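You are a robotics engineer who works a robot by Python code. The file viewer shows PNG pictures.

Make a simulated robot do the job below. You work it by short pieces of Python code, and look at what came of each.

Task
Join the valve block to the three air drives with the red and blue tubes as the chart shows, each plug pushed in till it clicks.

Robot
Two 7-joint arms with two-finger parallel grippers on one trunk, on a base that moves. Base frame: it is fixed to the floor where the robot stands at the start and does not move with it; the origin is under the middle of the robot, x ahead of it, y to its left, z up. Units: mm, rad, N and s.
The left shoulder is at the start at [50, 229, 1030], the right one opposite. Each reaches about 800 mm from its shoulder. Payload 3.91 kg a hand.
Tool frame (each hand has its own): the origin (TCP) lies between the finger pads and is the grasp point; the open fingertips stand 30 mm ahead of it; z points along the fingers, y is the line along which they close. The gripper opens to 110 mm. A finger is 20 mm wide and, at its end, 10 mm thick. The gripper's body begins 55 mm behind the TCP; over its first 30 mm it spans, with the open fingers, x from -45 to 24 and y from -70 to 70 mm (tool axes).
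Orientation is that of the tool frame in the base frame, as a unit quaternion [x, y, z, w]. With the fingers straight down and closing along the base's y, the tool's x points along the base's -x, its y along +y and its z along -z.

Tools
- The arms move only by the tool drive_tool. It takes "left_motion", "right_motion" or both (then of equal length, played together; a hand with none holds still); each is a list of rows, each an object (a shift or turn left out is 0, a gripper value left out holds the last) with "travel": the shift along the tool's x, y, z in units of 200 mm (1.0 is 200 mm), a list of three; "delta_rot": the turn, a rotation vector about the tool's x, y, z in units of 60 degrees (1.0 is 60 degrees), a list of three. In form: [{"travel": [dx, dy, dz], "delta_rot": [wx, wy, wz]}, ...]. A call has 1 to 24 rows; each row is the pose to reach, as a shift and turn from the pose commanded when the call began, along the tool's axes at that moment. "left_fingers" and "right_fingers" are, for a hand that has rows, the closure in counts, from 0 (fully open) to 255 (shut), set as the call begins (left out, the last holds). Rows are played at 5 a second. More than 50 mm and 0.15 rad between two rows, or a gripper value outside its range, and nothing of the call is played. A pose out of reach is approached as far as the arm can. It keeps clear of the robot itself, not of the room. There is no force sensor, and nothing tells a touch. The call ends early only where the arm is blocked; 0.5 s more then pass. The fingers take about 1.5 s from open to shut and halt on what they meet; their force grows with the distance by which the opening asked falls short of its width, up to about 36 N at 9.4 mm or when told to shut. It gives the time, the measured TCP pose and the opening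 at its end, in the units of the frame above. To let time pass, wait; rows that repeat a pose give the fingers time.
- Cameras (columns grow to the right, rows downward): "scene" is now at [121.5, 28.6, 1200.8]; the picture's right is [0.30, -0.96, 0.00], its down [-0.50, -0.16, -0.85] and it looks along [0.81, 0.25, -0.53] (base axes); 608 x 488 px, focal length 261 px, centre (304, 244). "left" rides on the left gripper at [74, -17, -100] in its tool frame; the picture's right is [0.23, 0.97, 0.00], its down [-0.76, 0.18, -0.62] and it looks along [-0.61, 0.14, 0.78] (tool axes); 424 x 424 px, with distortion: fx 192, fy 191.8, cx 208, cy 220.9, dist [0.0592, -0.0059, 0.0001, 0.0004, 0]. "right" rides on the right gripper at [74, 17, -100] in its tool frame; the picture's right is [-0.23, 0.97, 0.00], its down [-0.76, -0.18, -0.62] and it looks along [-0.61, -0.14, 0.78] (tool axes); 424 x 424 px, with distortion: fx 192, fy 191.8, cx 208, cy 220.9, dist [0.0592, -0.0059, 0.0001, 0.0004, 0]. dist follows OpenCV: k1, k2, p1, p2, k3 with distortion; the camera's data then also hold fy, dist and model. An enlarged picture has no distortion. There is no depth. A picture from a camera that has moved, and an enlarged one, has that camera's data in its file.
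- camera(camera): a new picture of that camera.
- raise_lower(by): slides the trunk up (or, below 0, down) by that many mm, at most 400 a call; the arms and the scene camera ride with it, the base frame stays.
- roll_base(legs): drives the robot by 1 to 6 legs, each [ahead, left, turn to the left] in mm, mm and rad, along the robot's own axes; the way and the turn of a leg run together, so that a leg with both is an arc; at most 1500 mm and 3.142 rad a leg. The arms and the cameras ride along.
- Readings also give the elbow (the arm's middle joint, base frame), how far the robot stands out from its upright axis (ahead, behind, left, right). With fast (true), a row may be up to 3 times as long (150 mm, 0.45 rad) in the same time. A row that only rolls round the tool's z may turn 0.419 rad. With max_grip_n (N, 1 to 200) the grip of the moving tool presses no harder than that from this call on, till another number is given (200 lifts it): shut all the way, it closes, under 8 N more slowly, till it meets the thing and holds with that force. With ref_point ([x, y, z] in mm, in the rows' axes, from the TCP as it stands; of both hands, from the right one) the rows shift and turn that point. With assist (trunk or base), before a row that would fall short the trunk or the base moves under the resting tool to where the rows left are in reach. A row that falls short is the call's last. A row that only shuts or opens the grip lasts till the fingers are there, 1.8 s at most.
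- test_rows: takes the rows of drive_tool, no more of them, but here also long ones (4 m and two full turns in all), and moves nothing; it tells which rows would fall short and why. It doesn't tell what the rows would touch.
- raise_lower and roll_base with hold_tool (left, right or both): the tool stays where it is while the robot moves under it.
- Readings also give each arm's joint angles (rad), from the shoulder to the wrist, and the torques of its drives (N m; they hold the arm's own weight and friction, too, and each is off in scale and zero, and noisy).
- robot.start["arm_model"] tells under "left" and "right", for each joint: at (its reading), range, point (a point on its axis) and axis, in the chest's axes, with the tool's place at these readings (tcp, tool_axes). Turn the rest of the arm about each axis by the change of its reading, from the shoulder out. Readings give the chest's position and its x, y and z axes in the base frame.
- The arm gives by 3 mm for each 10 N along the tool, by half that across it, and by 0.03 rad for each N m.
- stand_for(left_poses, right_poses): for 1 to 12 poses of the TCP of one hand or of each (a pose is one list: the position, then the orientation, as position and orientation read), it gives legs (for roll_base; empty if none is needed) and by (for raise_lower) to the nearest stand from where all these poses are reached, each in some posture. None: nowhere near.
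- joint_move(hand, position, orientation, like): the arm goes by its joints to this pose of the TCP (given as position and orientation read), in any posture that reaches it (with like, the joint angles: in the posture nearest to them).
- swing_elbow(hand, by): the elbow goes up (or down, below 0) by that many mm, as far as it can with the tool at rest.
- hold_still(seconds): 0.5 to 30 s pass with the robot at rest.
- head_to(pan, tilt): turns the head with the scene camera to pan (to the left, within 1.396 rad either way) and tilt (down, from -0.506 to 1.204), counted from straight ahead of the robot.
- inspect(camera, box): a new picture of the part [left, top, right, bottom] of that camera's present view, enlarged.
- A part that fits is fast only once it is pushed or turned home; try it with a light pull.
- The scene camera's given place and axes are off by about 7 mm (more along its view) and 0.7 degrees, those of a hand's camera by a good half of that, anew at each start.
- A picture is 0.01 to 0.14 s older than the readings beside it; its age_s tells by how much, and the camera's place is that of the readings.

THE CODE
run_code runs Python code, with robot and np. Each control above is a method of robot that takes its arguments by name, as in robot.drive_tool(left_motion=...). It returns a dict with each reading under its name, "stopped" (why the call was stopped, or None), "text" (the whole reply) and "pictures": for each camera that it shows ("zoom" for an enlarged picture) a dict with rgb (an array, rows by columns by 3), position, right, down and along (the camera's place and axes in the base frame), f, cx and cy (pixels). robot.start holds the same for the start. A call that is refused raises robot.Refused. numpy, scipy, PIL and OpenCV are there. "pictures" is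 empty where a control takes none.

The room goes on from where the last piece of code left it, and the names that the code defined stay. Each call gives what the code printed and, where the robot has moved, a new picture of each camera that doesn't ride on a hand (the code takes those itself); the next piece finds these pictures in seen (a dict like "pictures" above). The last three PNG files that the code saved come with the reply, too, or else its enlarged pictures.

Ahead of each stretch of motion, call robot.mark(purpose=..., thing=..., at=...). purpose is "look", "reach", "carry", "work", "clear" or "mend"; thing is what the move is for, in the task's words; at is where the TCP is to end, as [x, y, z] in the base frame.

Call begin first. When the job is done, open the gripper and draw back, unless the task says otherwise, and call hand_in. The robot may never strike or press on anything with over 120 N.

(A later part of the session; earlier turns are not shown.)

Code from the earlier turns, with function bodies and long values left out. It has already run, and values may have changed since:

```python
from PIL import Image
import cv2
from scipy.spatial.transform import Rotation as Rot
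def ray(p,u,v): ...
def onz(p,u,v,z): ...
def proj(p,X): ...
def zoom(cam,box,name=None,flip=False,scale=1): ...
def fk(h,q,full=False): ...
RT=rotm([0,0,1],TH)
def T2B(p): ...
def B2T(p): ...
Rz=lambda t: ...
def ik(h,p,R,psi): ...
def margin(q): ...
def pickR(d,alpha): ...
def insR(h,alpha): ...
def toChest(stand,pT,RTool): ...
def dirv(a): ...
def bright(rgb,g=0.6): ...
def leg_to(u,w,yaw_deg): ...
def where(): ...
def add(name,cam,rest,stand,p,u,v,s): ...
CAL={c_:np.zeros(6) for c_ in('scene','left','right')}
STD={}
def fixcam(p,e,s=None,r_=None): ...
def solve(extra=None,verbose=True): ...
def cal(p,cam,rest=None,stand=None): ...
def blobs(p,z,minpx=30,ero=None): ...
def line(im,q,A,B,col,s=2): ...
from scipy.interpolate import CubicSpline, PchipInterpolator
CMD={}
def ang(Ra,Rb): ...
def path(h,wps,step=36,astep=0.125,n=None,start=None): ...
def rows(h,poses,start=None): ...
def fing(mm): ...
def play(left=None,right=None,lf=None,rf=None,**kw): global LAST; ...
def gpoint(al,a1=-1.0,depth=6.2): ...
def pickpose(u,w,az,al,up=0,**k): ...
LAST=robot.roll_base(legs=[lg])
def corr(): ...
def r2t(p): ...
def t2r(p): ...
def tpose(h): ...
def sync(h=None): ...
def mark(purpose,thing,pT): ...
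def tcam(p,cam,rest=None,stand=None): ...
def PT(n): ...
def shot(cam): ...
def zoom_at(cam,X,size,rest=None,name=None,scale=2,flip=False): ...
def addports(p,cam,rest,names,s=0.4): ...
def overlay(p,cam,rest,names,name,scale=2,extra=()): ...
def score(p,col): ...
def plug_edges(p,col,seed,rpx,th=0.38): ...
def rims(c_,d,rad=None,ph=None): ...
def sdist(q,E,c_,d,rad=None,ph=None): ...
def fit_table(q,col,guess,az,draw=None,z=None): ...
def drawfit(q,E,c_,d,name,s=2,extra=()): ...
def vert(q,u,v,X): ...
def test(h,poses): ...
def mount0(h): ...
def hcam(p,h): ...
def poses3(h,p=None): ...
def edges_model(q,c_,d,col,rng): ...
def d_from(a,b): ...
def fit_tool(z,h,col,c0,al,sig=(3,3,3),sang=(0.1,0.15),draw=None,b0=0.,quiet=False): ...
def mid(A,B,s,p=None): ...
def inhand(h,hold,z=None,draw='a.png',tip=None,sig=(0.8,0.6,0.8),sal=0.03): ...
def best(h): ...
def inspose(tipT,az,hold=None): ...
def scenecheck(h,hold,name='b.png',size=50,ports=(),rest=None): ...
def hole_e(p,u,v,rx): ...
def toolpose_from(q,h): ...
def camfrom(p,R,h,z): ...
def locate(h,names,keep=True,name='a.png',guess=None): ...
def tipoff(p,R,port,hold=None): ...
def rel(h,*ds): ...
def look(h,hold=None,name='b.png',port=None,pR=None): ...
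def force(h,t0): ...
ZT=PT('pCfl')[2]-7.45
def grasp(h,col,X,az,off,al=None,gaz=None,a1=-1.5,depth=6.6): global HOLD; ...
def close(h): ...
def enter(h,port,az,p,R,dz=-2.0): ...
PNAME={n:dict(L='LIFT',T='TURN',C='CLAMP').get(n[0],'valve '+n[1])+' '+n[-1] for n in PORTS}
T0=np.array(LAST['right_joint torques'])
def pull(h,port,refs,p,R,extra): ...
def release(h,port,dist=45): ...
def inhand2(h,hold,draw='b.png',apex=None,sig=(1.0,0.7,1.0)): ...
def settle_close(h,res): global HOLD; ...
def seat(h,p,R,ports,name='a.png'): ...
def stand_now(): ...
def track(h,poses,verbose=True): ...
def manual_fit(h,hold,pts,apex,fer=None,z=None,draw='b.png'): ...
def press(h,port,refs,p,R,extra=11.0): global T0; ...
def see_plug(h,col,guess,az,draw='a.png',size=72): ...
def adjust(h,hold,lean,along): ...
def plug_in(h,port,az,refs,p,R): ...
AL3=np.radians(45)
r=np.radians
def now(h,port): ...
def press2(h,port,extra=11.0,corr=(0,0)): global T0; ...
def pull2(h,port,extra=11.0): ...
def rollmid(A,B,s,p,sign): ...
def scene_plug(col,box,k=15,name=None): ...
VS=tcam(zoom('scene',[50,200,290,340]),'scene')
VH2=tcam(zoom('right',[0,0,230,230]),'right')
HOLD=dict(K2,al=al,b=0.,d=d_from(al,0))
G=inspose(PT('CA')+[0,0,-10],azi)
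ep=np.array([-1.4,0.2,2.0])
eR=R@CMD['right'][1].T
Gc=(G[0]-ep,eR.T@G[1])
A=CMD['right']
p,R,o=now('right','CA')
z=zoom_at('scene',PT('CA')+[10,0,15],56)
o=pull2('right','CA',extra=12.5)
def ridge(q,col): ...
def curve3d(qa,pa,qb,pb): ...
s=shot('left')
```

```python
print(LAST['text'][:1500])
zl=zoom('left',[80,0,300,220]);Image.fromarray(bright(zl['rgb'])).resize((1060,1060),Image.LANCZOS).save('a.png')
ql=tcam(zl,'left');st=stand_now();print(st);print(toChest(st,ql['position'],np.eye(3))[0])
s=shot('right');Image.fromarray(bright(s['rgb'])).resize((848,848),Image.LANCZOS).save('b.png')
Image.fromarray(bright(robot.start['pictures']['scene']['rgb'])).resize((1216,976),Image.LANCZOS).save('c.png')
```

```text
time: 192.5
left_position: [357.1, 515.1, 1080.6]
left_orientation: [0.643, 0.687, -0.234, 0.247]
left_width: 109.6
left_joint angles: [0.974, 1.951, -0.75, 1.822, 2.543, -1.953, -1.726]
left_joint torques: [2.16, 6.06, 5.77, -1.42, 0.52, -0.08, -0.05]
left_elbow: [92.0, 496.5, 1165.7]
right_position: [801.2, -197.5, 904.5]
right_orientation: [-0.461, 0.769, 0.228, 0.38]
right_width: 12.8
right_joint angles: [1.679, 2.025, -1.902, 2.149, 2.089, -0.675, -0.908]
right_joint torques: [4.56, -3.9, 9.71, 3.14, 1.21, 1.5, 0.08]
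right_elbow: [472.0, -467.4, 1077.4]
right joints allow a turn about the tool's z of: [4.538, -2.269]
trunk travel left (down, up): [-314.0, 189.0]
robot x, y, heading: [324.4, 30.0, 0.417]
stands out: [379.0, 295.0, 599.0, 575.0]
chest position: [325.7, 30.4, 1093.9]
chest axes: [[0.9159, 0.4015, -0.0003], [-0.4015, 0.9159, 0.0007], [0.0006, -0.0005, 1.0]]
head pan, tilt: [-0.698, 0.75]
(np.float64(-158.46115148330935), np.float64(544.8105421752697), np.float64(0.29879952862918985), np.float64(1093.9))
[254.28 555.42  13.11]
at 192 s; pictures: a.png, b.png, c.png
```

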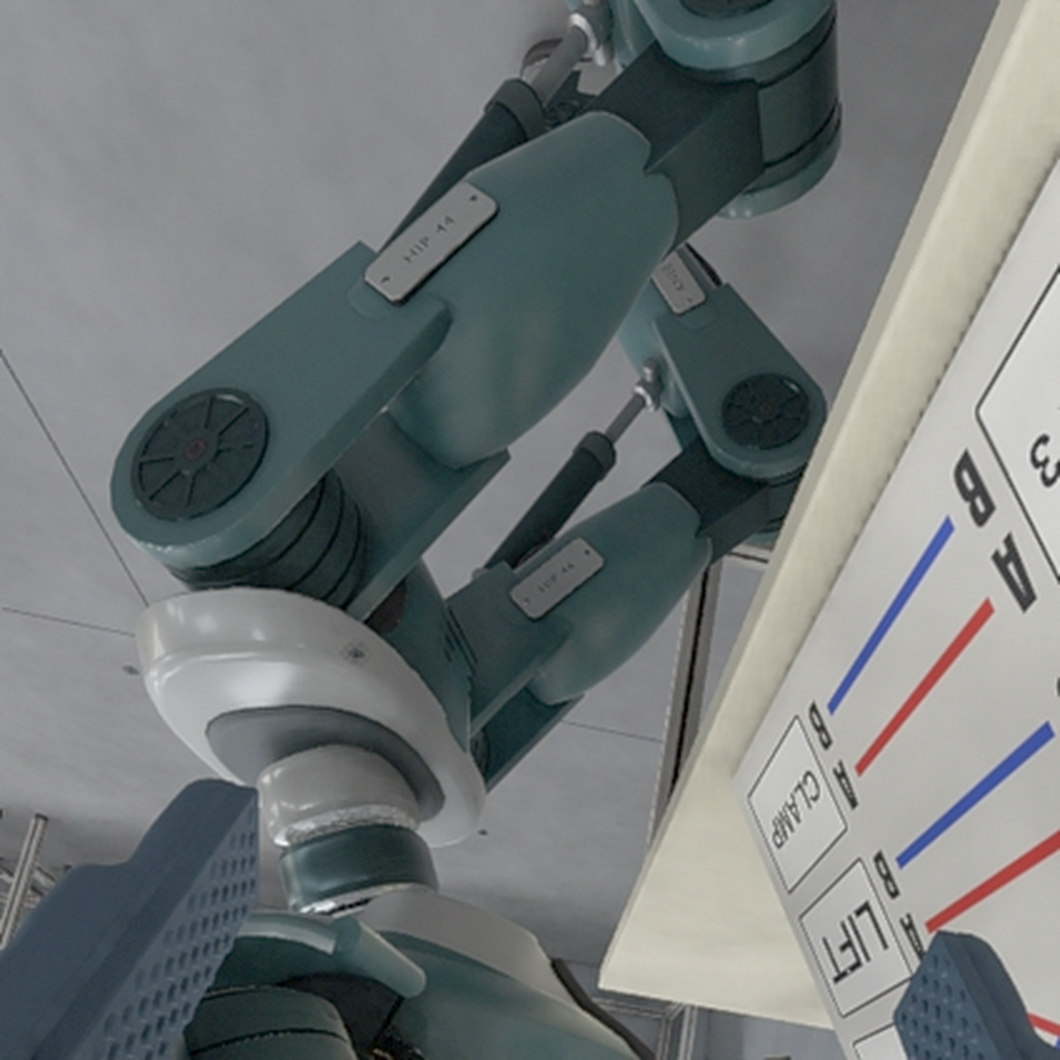

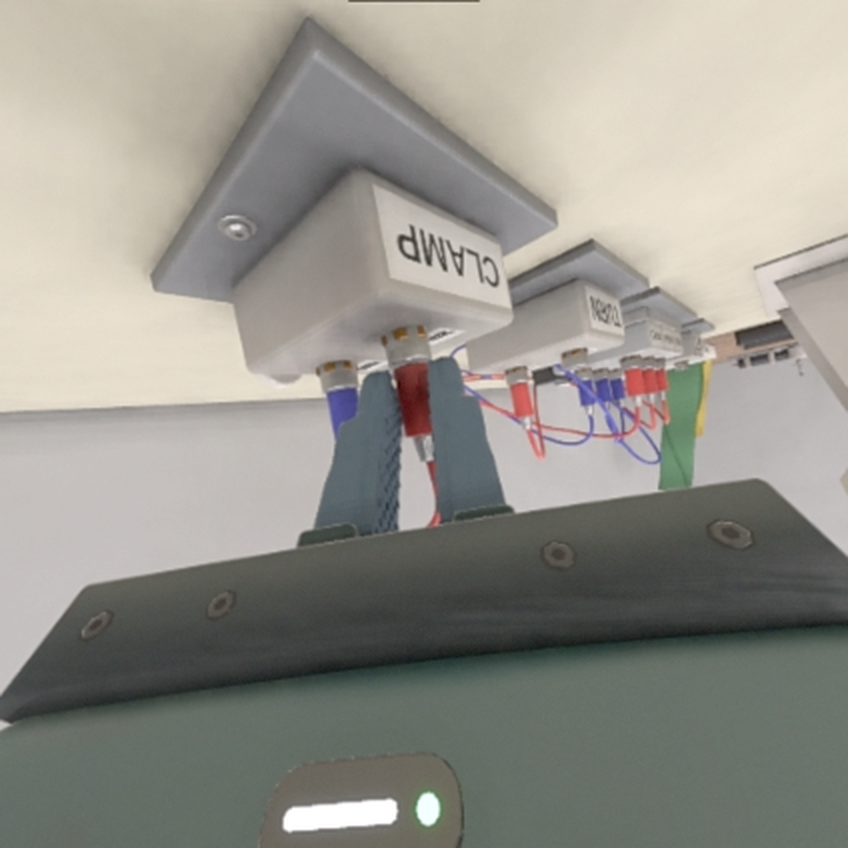

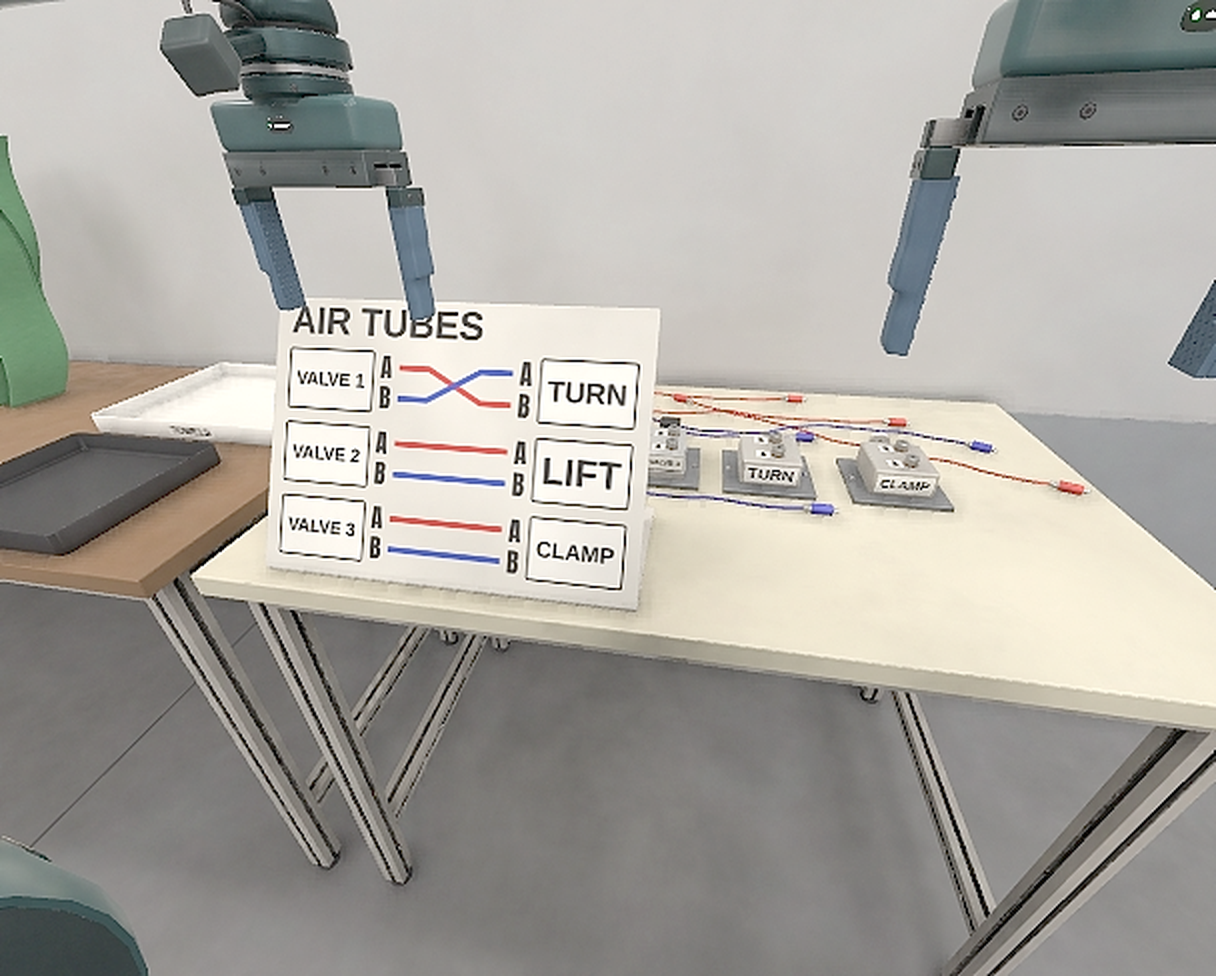

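```python
def cray(u,v):
    o,d=ray(ql,u/2.5,v/2.5);Rc=Rz(st[2]);return Rc.T@(o-[st[0],st[1],st[3]]),Rc.T@d
for n,(u,v) in dict(hipL=(197,452),kneeL=(722,-28),kneeR=(765,412),waist=(355,850),pelvL=(135,640),pelvR=(485,800),thighLfront=(640,330)).items():
    o,d=cray(u,v)
    print(n,[ (o+d*(y-o[1])/d[1]).round().tolist() for y in ((200,170,140) if 'L' in n else (0,-50,-100))])
```

```text
hipL [[-83.0, 200.0, -342.0], [-112.0, 170.0, -372.0], [-140.0, 140.0, -402.0]]
kneeL [[149.0, 200.0, -644.0], [140.0, 170.0, -700.0], [131.0, 140.0, -755.0]]
kneeR [[177.0, 0.0, -567.0], [170.0, -50.0, -620.0], [163.0, -100.0, -672.0]]
waist [[-60.0, 0.0, -212.0], [-88.0, -50.0, -233.0], [-117.0, -100.0, -253.0]]
pelvL [[-87.0, 200.0, -231.0], [-116.0, 170.0, -252.0], [-145.0, 140.0, -273.0]]
pelvR [[25.0, 0.0, -255.0], [5.0, -50.0, -279.0], [-16.0, -100.0, -303.0]]
thighLfront [[139.0, 200.0, -408.0], [129.0, 170.0, -444.0], [120.0, 140.0, -479.0]]
at 192 s; pictures: none, as the robot has not moved
```

```python
CH0=np.array([35,611,821.]);CHe1=np.array([134,0,263.]);CHe2=np.array([0,419,0.])
def dchart(X):
    X=np.atleast_2d(X)-CH0;a=np.clip(X@CHe1/(CHe1@CHe1),0,1);b=np.clip(X@CHe2/(CHe2@CHe2),0,1)
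    return np.linalg.norm(X-a[:,None]*CHe1-b[:,None]*CHe2,axis=1)
def armpts(h,st,q):
    t,R,P,A_=fk(h,q,True);T=lambda v:Rz(st[2])@v+np.array([st[0],st[1],st[3]])
    S=T(np.array([50,229.*(1 if h=='left' else -1),0]));return S,T(P[3]),T(t-190*R[:,2]),T(t),Rz(st[2])@R
def clear(h,st,q):
    S,E,W_,t,R=armpts(h,st,q);k=np.linspace(0,1,15)[:,None]
    return np.array([(dchart(S+(E-S)*k)-(68-12*k[:,0])).min(),dchart(E)[0]-75,(dchart(E+(W_-E)*k)-50).min(),min((dchart(W_+(t-W_)*k*.6)-62).min(),dchart(t+R@[74,17,-100])[0]-30)]).round()
def rep(st,name,pose_,psis=(1.4,1.8,2.3),h='right'):
    p,Rc=toChest(st,*pose_);out=name
    for psi in psis:
        qs=[q for q in ik(h,p,Rc,psi) if q[5]<0]
        if not qs: print(name,'out of reach');return
        q=max(qs,key=lambda q:margin(np.r_[q[:6],0]));out+='\n    psi %.1f q %s clr %s %s'%(psi,q,clear(h,st,q),'' if margin(q)>0.03 else 'LIM')
    print(out)
q0=tcam(robot.start['pictures']['scene'],'scene',stand=0) if False else None
qs0=fixcam(robot.start['pictures']['scene'],CAL['scene'],STD[0]);print('legs',[B2T(onz(qs0,u/2,v/2,0)).round() for u,v in((400,880),(325,862))],'2nd table corner',B2T(onz(qs0,140/2,585/2,820)).round())
def base_for(su,sw,yaw,zc): 
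    o=Rz(r(yaw))@[50,-229,0];return (su-o[0],sw-o[1],r(yaw),zc)
HL=dict(HOLD,al=AL3,c=np.array([-3.2,0.2,27.3]),d=d_from(AL3,0))
S1=base_for(-38,510,28,1094);print(S1)
for g in(80,90,100): rep(S1,'red2 %d'%g,pickpose(536,820,g,AL3))
S2=base_for(-65,740,28,1270);print(S2)
rep(S2,'blue3',pickpose(455,985,80,AL3))
for a_ in(-90,-100): rep(S2,'LA %d'%a_,inspose(PT('LA')-[0,0,20],a_,HL),(1.8,2.2,2.6))
rep(S2,'LB',inspose(PT('LB')-[0,0,20],-90,HL),(1.8,2.2,2.6))
rep(S2,'blue2',pickpose(515,695,60,AL3))
```

```text
legs [array([  33., 1069.,    0.]), array([  36., 1236.,    0.])] 2nd table corner [ -29. 1150.  820.]
(np.float64(-189.65636752091535), np.float64(688.7214206253998), np.float64(0.4886921905584123), 1094)
red2 80
    psi 1.4 q [ 1.29  0.56 -1.33  0.75  1.97 -0.92  2.16] clr [ 45.  81. 106. 293.] 
    psi 1.8 q [ 1.46  0.56 -1.79  0.75  2.42 -0.8   2.05] clr [ 43.  73.  98. 293.] 
    psi 2.3 q [ 1.64  0.47 -2.35  0.75  3.06 -0.73  1.8 ] clr [ 29.  57.  82. 293.] LIM
red2 90
    psi 1.4 q [ 1.34  0.4  -1.35  0.39  2.13 -1.14  1.81] clr [ 13.  47.  72. 318.] 
    psi 1.8 q [ 1.42  0.4  -1.77  0.39  2.55 -1.08  1.75] clr [ 12.  43.  68. 318.] 
    psi 2.3 q [ 1.52  0.36 -2.3   0.39  3.1  -1.05  1.64] clr [  5.  35.  60. 318.] LIM
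red2 100 out of reach
(np.float64(-216.65636752091535), np.float64(918.7214206253998), np.float64(0.4886921905584123), 1270)
blue3
    psi 1.4 q [ 0.89  0.62 -1.19  0.78  2.04 -0.73  1.85] clr [-18. -37. -12. 216.] 
    psi 1.8 q [ 1.07  0.64 -1.67  0.78  2.54 -0.61  1.69] clr [ 17.   1.  26. 216.] 
    psi 2.3 q [ 1.28  0.57 -2.25  0.78 -3.   -0.57  1.35] clr [ 54.  41.  64. 216.] LIM
LA -90
    psi 1.8 q [ 1.28  0.41 -1.91  1.22  1.31 -1.84  2.97] clr [54. 40. 47. 79.] 
    psi 2.2 q [ 1.49  0.3  -2.31  1.22  1.64 -1.6   2.99] clr [97. 87. 59. 79.] LIM
    psi 2.6 q [ 1.63  0.12 -2.67  1.22  1.97 -1.38  2.93] clr [128. 118.  58.  79.] LIM
LA -100
    psi 1.8 q [ 1.27  0.39 -1.88  1.11  1.4  -1.85  3.02] clr [ 51.  37.  53. 104.] LIM
    psi 2.2 q [ 1.46  0.29 -2.29  1.11  1.74 -1.64  3.02] clr [ 91.  80.  70. 104.] LIM
    psi 2.6 q [ 1.59  0.13 -2.66  1.11  2.08 -1.44  2.95] clr [119. 108.  72. 104.] LIM
LB
    psi 1.8 q [ 1.27  0.36 -1.87  1.01  1.26 -1.82  2.79] clr [ 48.  33.  53. 120.] 
    psi 2.2 q [ 1.44  0.27 -2.28  1.01  1.61 -1.62  2.82] clr [ 85.  72.  73. 120.] 
    psi 2.6 q [ 1.56  0.12 -2.66  1.01  1.96 -1.43  2.78] clr [111.  98.  77. 120.] LIM
blue2
    psi 1.4 q [ 0.73  0.85 -0.81  0.39  2.2  -0.98  1.51] clr [-21. -40. -15. 230.] 
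    psi 1.8 q [ 0.83  0.89 -1.28  0.39  2.63 -0.93  1.44] clr [ -5. -24.   0. 230.] 
    psi 2.3 q [ 0.98  0.89 -1.89  0.39 -3.08 -0.9   1.31] clr [ 13.  -6.  17. 230.] LIM
at 192 s; pictures: none, as the robot has not moved
```

```python
def cl(st,pose_,psi,h='right'):
    p,Rc=toChest(st,*pose_);qs=ik(h,p,Rc,psi)
    return clear(h,st,qs[0]).min() if qs else np.nan
for su in(-65,-40):
  for sw in(680,740,800,860):
    S_=base_for(su,sw,28,1280)
    print(su,sw,'blue3',[cl(S_,pickpose(455,985,75,r(48)),k) for k in(1.6,2.0,2.4)],'LA',[cl(S_,inspose(PT('LA')-[0,0,20],-85,HL),k) for k in(1.6,2.0,2.4)],'LB',[cl(S_,inspose(PT('LB')-[0,0,20],-85,HL),k) for k in(1.6,2.0,2.4)],'blue2',[cl(S_,pickpose(515,695,55,r(48)),k) for k in(1.6,2.0,2.4)])
for su,sw,zc in((-45,500,1094),(-38,490,1094),(-38,520,1094),(-30,500,1094),(-38,500,1050)):
    S_=base_for(su,sw,28,zc)
    print(su,sw,zc,[(g,cl(S_,pickpose(536,820,g,AL3),1.6),round(np.linalg.norm(pickpose(536,820,g,AL3)[0]-190*pickR(dirv(g),AL3)[:,2]-[su,sw,zc]))) for g in(78,84,90)])
```

```text
-65 680 blue3 [np.float64(-9.0), np.float64(21.0), np.float64(44.0)] LA [np.float64(8.0), np.float64(39.0), np.float64(42.0)] LB [np.float64(4.0), np.float64(37.0), np.float64(53.0)] blue2 [np.float64(11.0), np.float64(31.0), np.float64(48.0)]
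-65 740 blue3 [np.float64(-11.0), np.float64(28.0), np.float64(59.0)] LA [np.float64(15.0), np.float64(49.0), np.float64(52.0)] LB [np.float64(13.0), np.float64(60.0), np.float64(72.0)] blue2 [np.float64(-23.0), np.float64(-1.0), np.float64(19.0)]
-65 800 blue3 [np.float64(-17.0), np.float64(28.0), np.float64(64.0)] LA [np.float64(14.0), np.float64(52.0), np.float64(56.0)] LB [np.float64(14.0), np.float64(70.0), np.float64(81.0)] blue2 [nan, nan, nan]
-65 860 blue3 [np.float64(-22.0), np.float64(23.0), np.float64(61.0)] LA [np.float64(7.0), np.float64(50.0), np.float64(58.0)] LB [np.float64(9.0), np.float64(70.0), np.float64(85.0)] blue2 [nan, nan, nan]
-40 680 blue3 [np.float64(9.0), np.float64(47.0), np.float64(77.0)] LA [np.float64(23.0), np.float64(52.0), np.float64(52.0)] LB [np.float64(20.0), np.float64(57.0), np.float64(71.0)] blue2 [np.float64(36.0), np.float64(59.0), np.float64(79.0)]
-40 740 blue3 [np.float64(2.0), np.float64(50.0), np.float64(87.0)] LA [np.float64(31.0), np.float64(59.0), np.float64(59.0)] LB [np.float64(30.0), np.float64(79.0), np.float64(86.0)] blue2 [np.float64(-5.0), np.float64(24.0), np.float64(50.0)]
-40 800 blue3 [np.float64(-8.0), np.float64(45.0), np.float64(88.0)] LA [np.float64(29.0), np.float64(61.0), np.float64(63.0)] LB [np.float64(30.0), np.float64(85.0), np.float64(92.0)] blue2 [np.float64(-24.0), np.float64(1.0), np.float64(23.0)]
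-40 860 blue3 [np.float64(-17.0), np.float64(37.0), np.float64(83.0)] LA [np.float64(19.0), np.float64(59.0), np.float64(64.0)] LB [np.float64(22.0), np.float64(83.0), np.float64(95.0)] blue2 [nan, nan, nan]
-45 500 1094 [(78, np.float64(46.0), 587), (84, np.float64(29.0), 601), (90, nan, 615)]
-38 490 1094 [(78, np.float64(56.0), 584), (84, np.float64(41.0), 597), (90, nan, 612)]
-38 520 1094 [(78, np.float64(44.0), 575), (84, np.float64(32.0), 589), (90, np.float64(12.0), 603)]
-30 500 1094 [(78, np.float64(58.0), 573), (84, np.float64(47.0), 587), (90, np.float64(29.0), 601)]
-38 500 1050 [(78, np.float64(57.0), 574), (84, np.float64(46.0), 588), (90, np.float64(28.0), 602)]
at 192 s; pictures: none, as the robot has not moved
```

```python
S1=base_for(-38,512,28,1094);S2=base_for(-52,680,28,1280);print(S1,S2)
for a_ in(-70,-80,-90,-105): rep(S2,'LA %d'%a_,inspose(PT('LA')-[0,0,20],a_,HL),(1.7,2.0,2.3))
rep(S2,'LB',inspose(PT('LB')-[0,0,20],-80,HL),(1.7,2.0,2.3))
rep(S2,'blue3',pickpose(455,985,78,AL3),(1.7,2.0,2.3))
rep(S2,'blue2',pickpose(515,695,60,AL3),(1.7,2.0,2.3))
rep(S2,'TA',inspose(PT('TA')-[0,0,20],50,HL),(1.4,1.7,2.0))
```

```text
(np.float64(-189.65636752091535), np.float64(690.7214206253998), np.float64(0.4886921905584123), 1094) (np.float64(-203.65636752091535), np.float64(858.7214206253998), np.float64(0.4886921905584123), 1280)
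LA -70
    psi 1.7 q [ 1.23  0.28 -1.88  1.27  1.1  -1.85  2.83] clr [47. 32. 21. 31.] 
    psi 2.0 q [ 1.39  0.21 -2.16  1.27  1.35 -1.68  2.89] clr [84. 71. 25. 31.] 
    psi 2.3 q [ 1.52  0.09 -2.42  1.27  1.59 -1.5   2.91] clr [113. 101.  23.  31.] 
LA -80
    psi 1.7 q [ 1.22  0.25 -1.85  1.14  1.19 -1.87  2.89] clr [45. 29. 32. 54.] 
    psi 2.0 q [ 1.37  0.18 -2.14  1.14  1.45 -1.71  2.93] clr [79. 64. 40. 54.] 
    psi 2.3 q [ 1.49  0.08 -2.41  1.14  1.7  -1.54  2.93] clr [106.  92.  40.  54.] 
LA -90
    psi 1.7 q [ 1.22  0.22 -1.83  1.01  1.28 -1.88  2.94] clr [42. 26. 39. 79.] 
    psi 2.0 q [ 1.35  0.16 -2.12  1.01  1.55 -1.73  2.96] clr [73. 57. 51. 79.] 
    psi 2.3 q [ 1.46  0.07 -2.4   1.01  1.81 -1.59  2.95] clr [97. 82. 54. 79.] 
LA -105
    psi 1.7 q [ 1.21  0.18 -1.8   0.81  1.4  -1.9   3.01] clr [ 38.  20.  42. 117.] LIM
    psi 2.0 q [ 1.32  0.14 -2.09  0.81  1.67 -1.78  3.02] clr [ 62.  45.  57. 117.] LIM
    psi 2.3 q [ 1.41  0.07 -2.38  0.81  1.95 -1.66  2.99] clr [ 82.  65.  65. 117.] LIM
LB
    psi 1.7 q [ 1.21  0.21 -1.82  0.93  1.13 -1.83  2.71] clr [41. 24. 42. 95.] 
    psi 2.0 q [ 1.34  0.16 -2.11  0.93  1.4  -1.7   2.76] clr [69. 53. 55. 95.] 
    psi 2.3 q [ 1.44  0.07 -2.39  0.93  1.67 -1.56  2.76] clr [92. 76. 60. 95.] 
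blue3
    psi 1.7 q [ 1.05  0.51 -1.62  0.75  2.38 -0.53  1.85] clr [ 18.   4.  29. 212.] 
    psi 2.0 q [ 1.17  0.49 -1.96  0.75  2.84 -0.47  1.65] clr [ 41.  28.  53. 212.] LIM
    psi 2.3 q [ 1.27  0.43 -2.28  0.75 -2.94 -0.46  1.4 ] clr [ 59.  48.  71. 212.] LIM
blue2
    psi 1.7 q [ 0.75  0.93 -1.17  0.71  2.45 -0.71  1.63] clr [ 35.  20.  42. 230.] 
    psi 2.0 q [ 0.92  0.95 -1.59  0.71  2.84 -0.66  1.48] clr [ 49.  34.  55. 230.] LIM
    psi 2.3 q [ 1.09  0.93 -2.01  0.71 -3.02 -0.65  1.31] clr [ 60.  46.  67. 230.] LIM
TA
    psi 1.4 q [-0.83  0.78  0.77  1.39  1.92 -1.02 -1.43] clr [206. 235. 204. 192.] 
    psi 1.7 q [-1.02  0.92  0.68  1.39  2.21 -0.85 -1.55] clr [212. 255. 213. 192.] 
    psi 2.0 q [ 1.91  2.07 -2.52  1.39  2.59 -0.72 -1.75] clr [215. 262. 217. 192.]
at 192 s; pictures: none, as the robot has not moved
```

```python
Pr=release('right','CA');A1=Pr[-1]
Up=(np.array([268,225,1050.]),insR(dirv(50),r(42)))
Pr=Pr[:-1]+path('right',[A1,mid(A1,Up,.4,A1[0]+[-6,-10,45]),Up],start=Pr[-2])
mark('clear','plug in '+PNAME['CA'],Up[0])
play(right=Pr,rf=30)
z=zoom_at('scene',PT('CA')+[10,0,15],56);Image.fromarray(bright(z['rgb'])).resize((1216,976),Image.LANCZOS).save('c.png')
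leg=leg_to(S1[0],S1[1],28);print(leg)
p_,R_=toChest(stand_now(),*CMD['right']);print('hand then at',Rz(S1[2])@p_+[S1[0],S1[1],S1[3]])
```

```text
right at [ 267.65  223.72 1050.4 ] err [-0.35 -1.28  0.4 ] 0.004 w 29.9 q [ 1.63  2.05 -1.26  2.14  2.07 -1.23 -0.47] elbow [ -83.   33. 1094.] chest z 1095.8 t 195.0
[27.933246969925282, 146.7641399592741, 0.19037457969402682]
hand then at [ 290.27  456.21 1048.2 ]
at 195 s; pictures: scene, c.png
```

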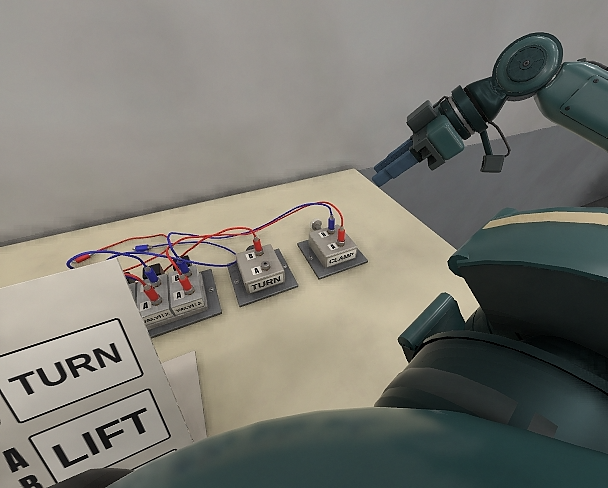

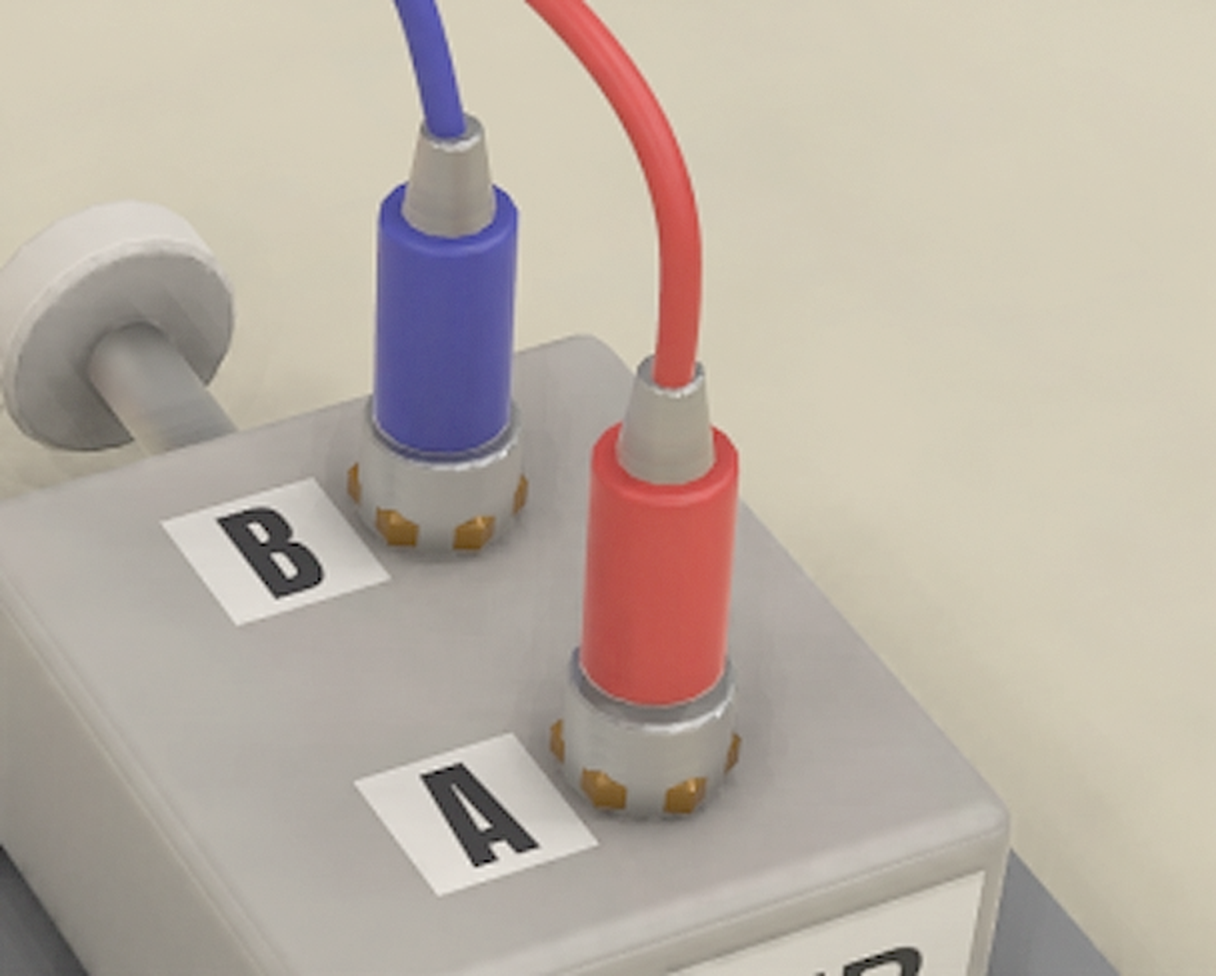

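```python
def tiles_scene(names,name,size=26):
    T=[]
    for n in names:
        z=zoom_at('scene',PT(n)+[0,0,12],size*400/np.linalg.norm(PT(n)-tcam(shot('scene'),'scene')['position'])*1.6);im=np.ascontiguousarray(bright(z['rgb'])[:,104:504]);cv2.putText(im,n,(5,25),0,.8,(255,255,0),2);T.append(im)
    while len(T)%4: T.append(T[0]*0)
    Image.fromarray(np.vstack([np.hstack(T[i:i+4]) for i in range(0,len(T),4)])).save(name)
tiles_scene(['CA','CB','TB','V3A','V3B','V2A','V2B'],'a.png')
p,R=best('right');seat('right',p,R,['CA','CB'],'b.png')
seat('right',p,R,['TB','V3A'],'c.png')
```

```text
at 195 s; pictures: a.png, b.png, c.png
```

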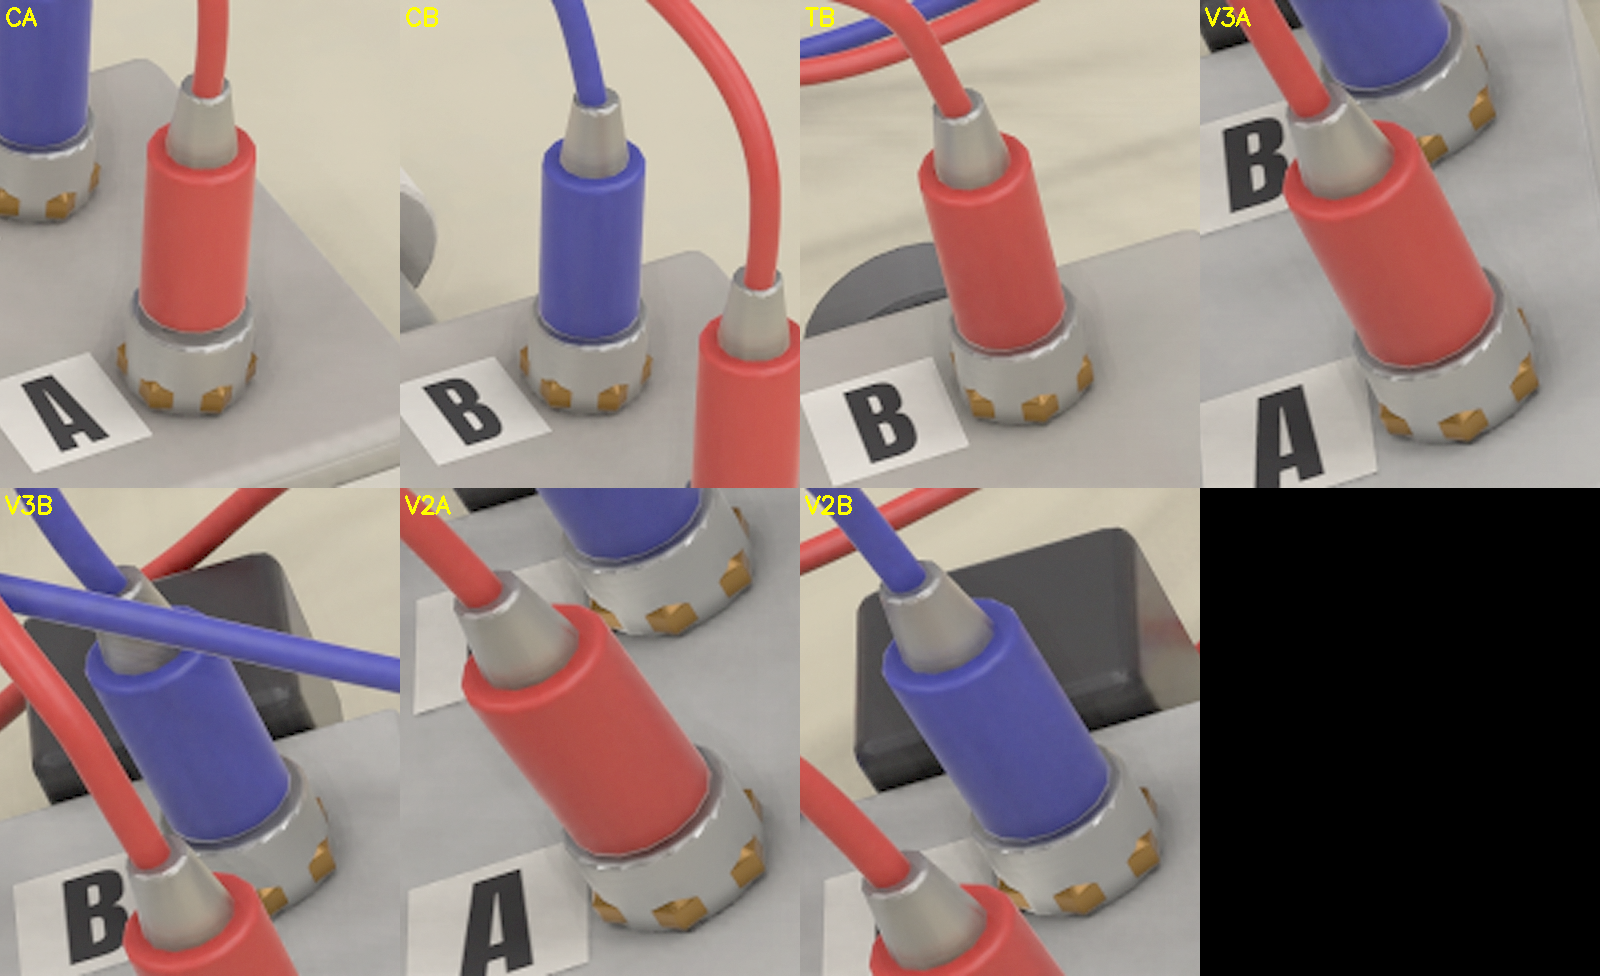

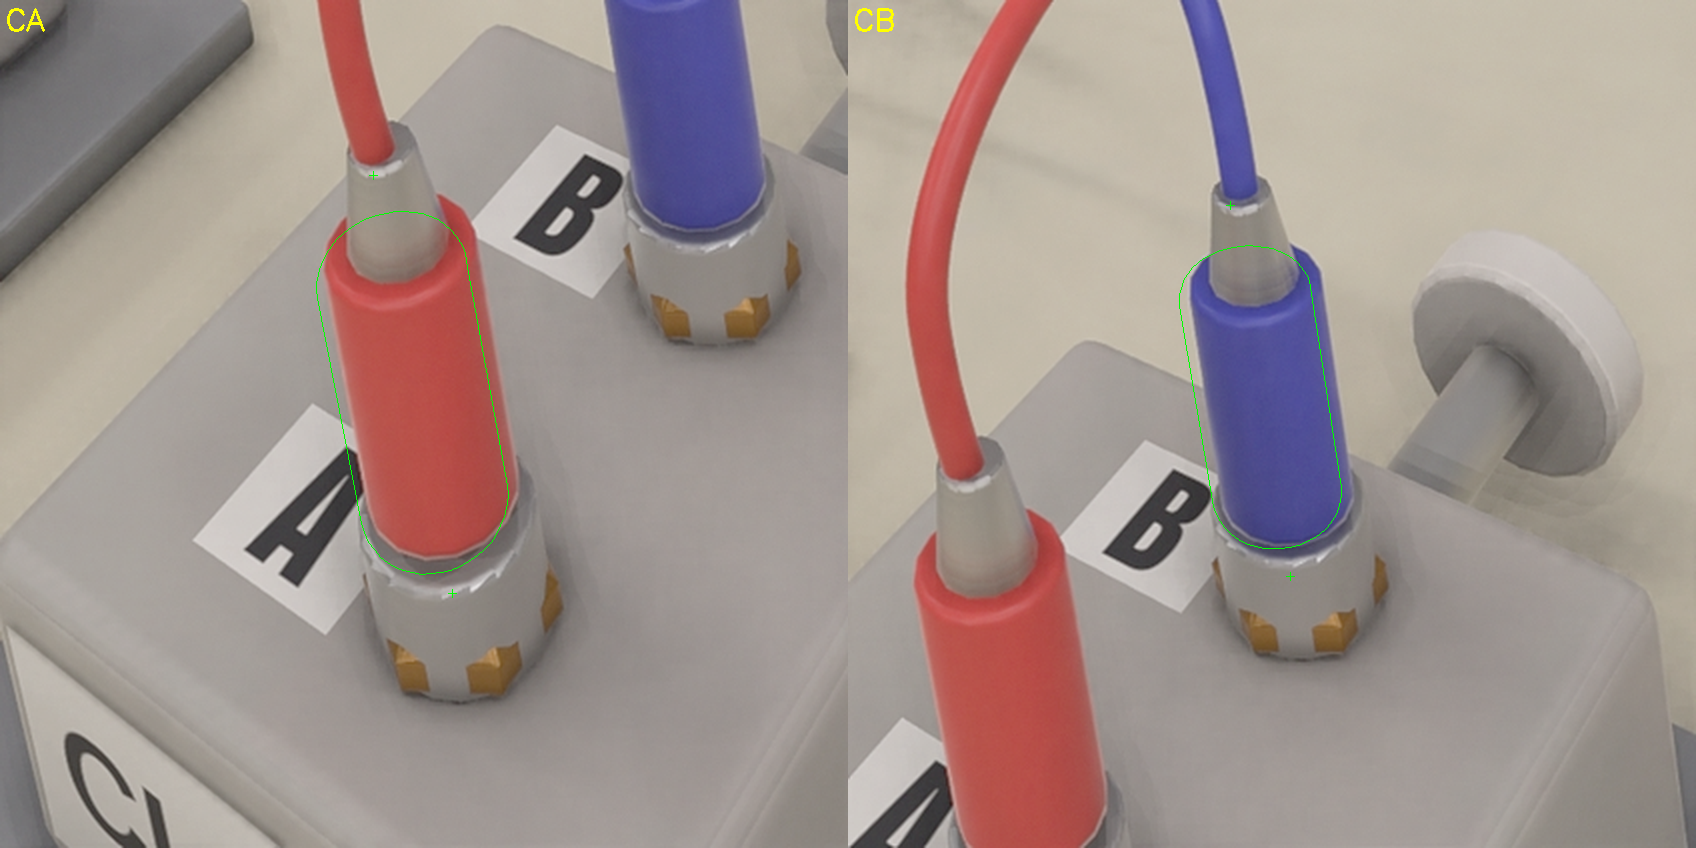

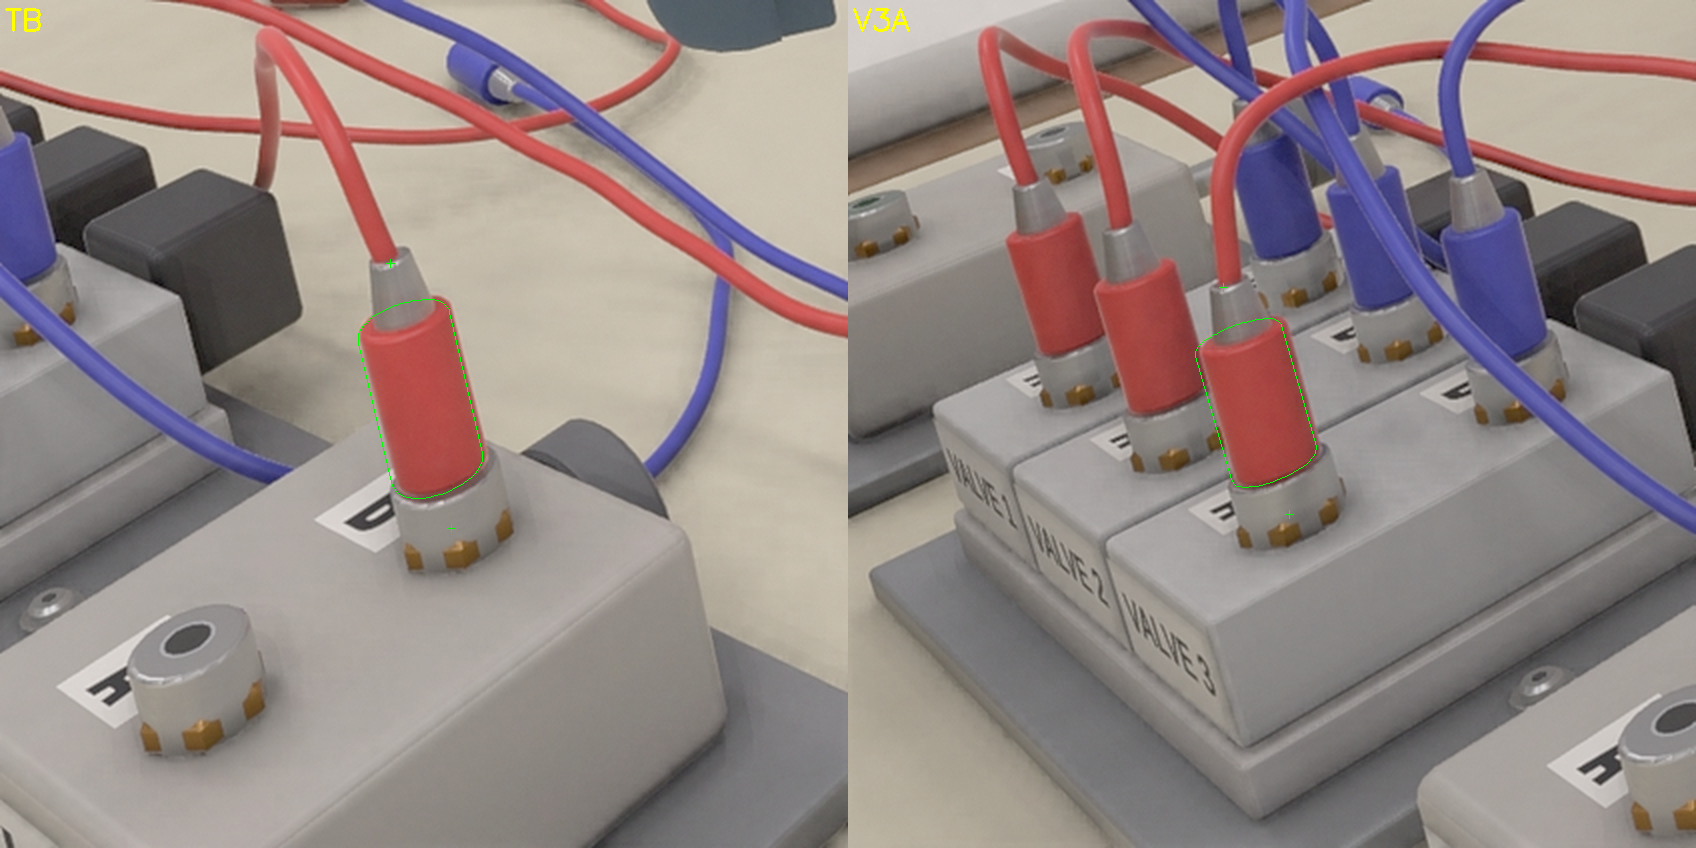

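```python
G0=pickpose(536,820,82,AL3)
mark('reach','free plug of the red tube from valve 2 A',G0[0])
LAST=robot.roll_base(legs=[leg]);print(LAST['stopped']);print(LAST['text'][:300])
STD[3]=STD[2].copy();STAND=3;sync();where();print(stand_now())
z=zoom('scene',[40,150,400,440]);Image.fromarray(bright(z['rgb'])).resize((1216,976),Image.LANCZOS).save('a.png')
```

```text
None
time: 197.0
left_position: [216.9, 654.5, 1080.0]
left_orientation: [0.573, 0.745, -0.209, 0.269]
left_width: 109.6
left_joint angles: [0.976, 1.953, -0.757, 1.826, 2.541, -1.948, -1.731]
left_joint torques: [2.19, 5.89, 6.16, -1.53, 0.48, -0.13, -0.02]
left_elbow: [-40.1, 584.5, 1168.3]
right_posit
robot uw [-188.44  689.06] chest [-188.62  691.8  1095.2 ] yaw 27.9 t 197.0 stopped None
  left [-192.03 1177.52 1080.  ] w 109.6 q [ 0.98  1.95 -0.76  1.83  2.54 -1.95 -1.73] elbow [-456. 1138. 1168.]
  right [ 291.62  457.49 1050.5 ] w 29.9 q [ 1.63  2.05 -1.27  2.14  2.07 -1.23 -0.47] elbow [ -17.  201. 1095.]
(np.float64(-189.2579313199778), np.float64(691.6669630484878), np.float64(0.4877995286291898), np.float64(1095.2))
at 197 s; pictures: scene, a.png
```

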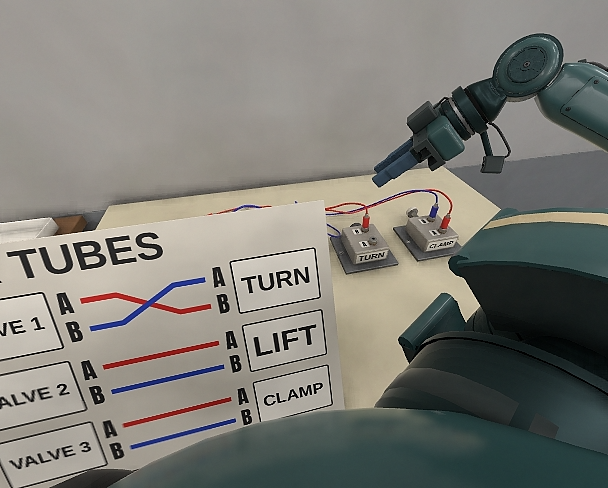

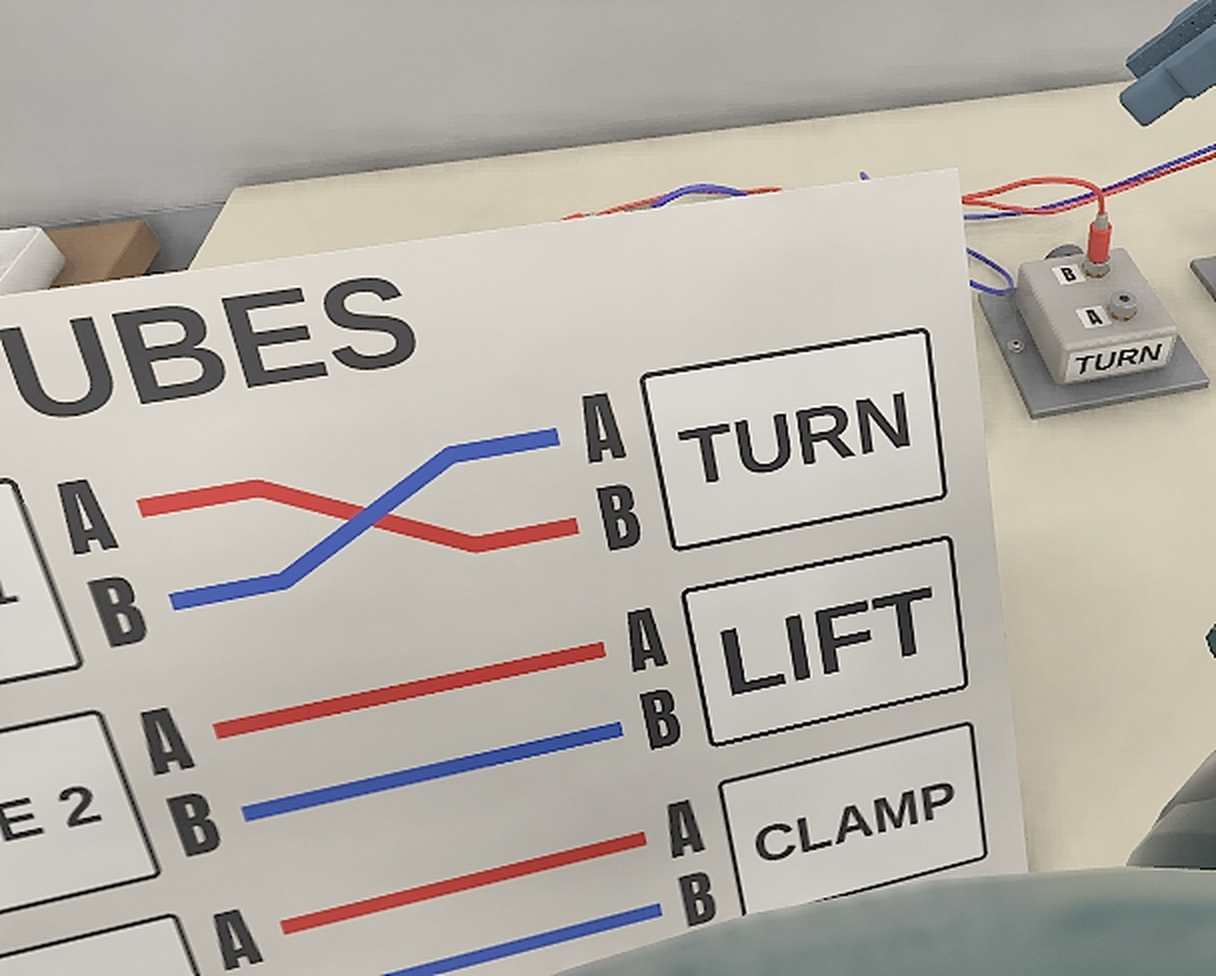

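```python
q=tcam(z,'scene');print(proj(q,[169,611,1084])*2,'seen (958,169)',proj(q,PT('TA'))*2,'seen (1124,299)')
st=stand_now();q0=np.array(LAST['right_joint angles'])
def qfor(st,pose_,psi,sign=1,h='right',near=None):
    p,Rc=toChest(st,*pose_);qs=[q for q in ik(h,p,Rc,psi) if q[5]*sign>0]
    return max(qs,key=lambda q:margin(q)) if near is None else min(qs,key=lambda q:np.abs(q-near)[:3].sum())
for Gj in ((np.array([490,690,1010.]),pickR(dirv(70),AL3)),(np.array([520,760,960.]),pickR(dirv(78),AL3))):
    q1=qfor(st,Gj,1.6);print(q1)
    for s_ in np.linspace(0,1,9):
        qq=q0+(q1-q0)*s_;S,E,W_,t,R=armpts('right',st,qq);print('  tcp',t.round(),'cam',(t+R@[74,17,-100]).round(),'E',E.round(),clear('right',st,qq))
print(qfor(st,G0,1.6),clear('right',st,qfor(st,G0,1.6)))
```

```text
[959.7  167.95] seen (958,169) [1124.79  298.18] seen (1124,299)
[ 1.78  1.08 -1.71  1.43 -1.14  0.91 -0.5 ]
  tcp [ 290.  459. 1049.] cam [ 217.  360. 1074.] E [ -16.  203. 1093.] [145. 367. 240. 158.]
  tcp [ 389.  444. 1067.] cam [ 298.  357. 1071.] E [  22.  208. 1093.] [145. 350. 237. 203.]
  tcp [ 463.  444. 1108.] cam [ 375.  358. 1088.] E [  59.  217. 1094.] [145. 332. 234. 222.]
  tcp [ 507.  472. 1157.] cam [ 436.  374. 1123.] E [  94.  231. 1096.] [145. 312. 229. 219.]
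  tcp [ 520.  527. 1191.] cam [ 478.  412. 1162.] E [ 127.  249. 1100.] [145. 290. 222. 216.]
  tcp [ 510.  598. 1190.] cam [ 499.  473. 1192.] E [ 157.  271. 1105.] [144. 266. 214. 216.]
  tcp [ 493.  661. 1150.] cam [ 503.  546. 1198.] E [ 184.  296. 1111.] [141. 241. 205. 216.]
  tcp [ 482.  696. 1081.] cam [ 500.  616. 1176.] E [ 208.  324. 1118.] [135. 216. 194. 218.]
  tcp [ 490.  690. 1010.] cam [ 500.  667. 1133.] E [ 228.  355. 1126.] [126. 191. 181. 223.]
[ 1.59  0.81 -1.61  1.09 -1.03  0.93 -0.77]
  tcp [ 290.  459. 1049.] cam [ 217.  360. 1074.] E [ -16.  203. 1093.] [145. 367. 240. 158.]
  tcp [ 399.  446. 1067.] cam [ 311.  357. 1071.] E [  32.  210. 1096.] [145. 346. 241. 209.]
  tcp [ 485.  448. 1104.] cam [ 398.  360. 1087.] E [  78.  225. 1098.] [145. 321. 241. 230.]
  tcp [ 541.  480. 1145.] cam [ 470.  380. 1117.] E [ 121.  246. 1099.] [145. 293. 236. 232.]
  tcp [ 566.  541. 1170.] cam [ 520.  426. 1151.] E [ 161.  274. 1100.] [144. 263. 227. 235.]
  tcp [ 565.  621. 1164.] cam [ 548.  497. 1173.] E [ 195.  308. 1101.] [138. 230. 213. 239.]
  tcp [ 548.  698. 1118.] cam [ 554.  585. 1171.] E [ 224.  346. 1101.] [126. 196. 195. 245.]
  tcp [ 529.  749. 1042.] cam [ 546.  671. 1139.] E [ 247.  389. 1100.] [109. 161. 173. 252.]
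  tcp [520. 760. 960.] cam [ 533.  738. 1083.] E [ 263.  434. 1099.] [ 87. 126. 146. 261.]
[ 1.37  0.55 -1.56  0.71 -0.92  0.9  -1.09] [ 39.  73.  98. 298.]
at 197 s; pictures: none, as the robot has not moved
```

```python
def jmove(h,G,like):
    global LAST
    Q,t=corr();pb=Q.T@(T2B(G[0])-t);Rb=Q.T@RT@G[1]
    LAST=robot.joint_move(hand=h,position=pb.tolist(),orientation=Rot.from_matrix(Rb).as_quat().tolist(),like=[float(v) for v in like])
    CMD[h]=(np.array(G[0],float),G[1]);p,R=tpose(h)
    print(LAST['stopped'],'at',p,'err',p-G[0],'%.3f'%ang(R,G[1]),'q',np.array(LAST[h+'_joint angles']),'t',LAST['time'])
def clr(h='right'): 
    c=clear(h,stand_now(),np.array(LAST[h+'_joint angles']));print('clearance',c);return c
Gj=(np.array([522,775,945.]),pickR(dirv(80),AL3));q1=qfor(st,Gj,1.6)
jmove('right',Gj,q1);clr()
s=shot('right');Image.fromarray(bright(s['rgb'])).resize((848,848),Image.LANCZOS).save('b.png')
X,az,off=see_plug('right','red',(536,820),112,size=60)
```

```text
None at [521.57 774.52 945.8 ] err [-0.43 -0.48  0.8 ] 0.005 q [ 1.57  0.75 -1.62  1.01 -0.99  0.93 -0.84] t 201.4
clearance [ 74. 110. 134. 268.]
in tool c [-48.91   6.17 114.08] lean 45.2 side -32.3 tip [-35.28  -5.95 127.61] n 165 med|e| 0.22 bias 0.04
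plug at [536.07 819.55 830.08] -> [536.07 820.07 828.2 ] az 112.1 pitch 0.2
at 201 s; pictures: scene, b.png, a.png
```

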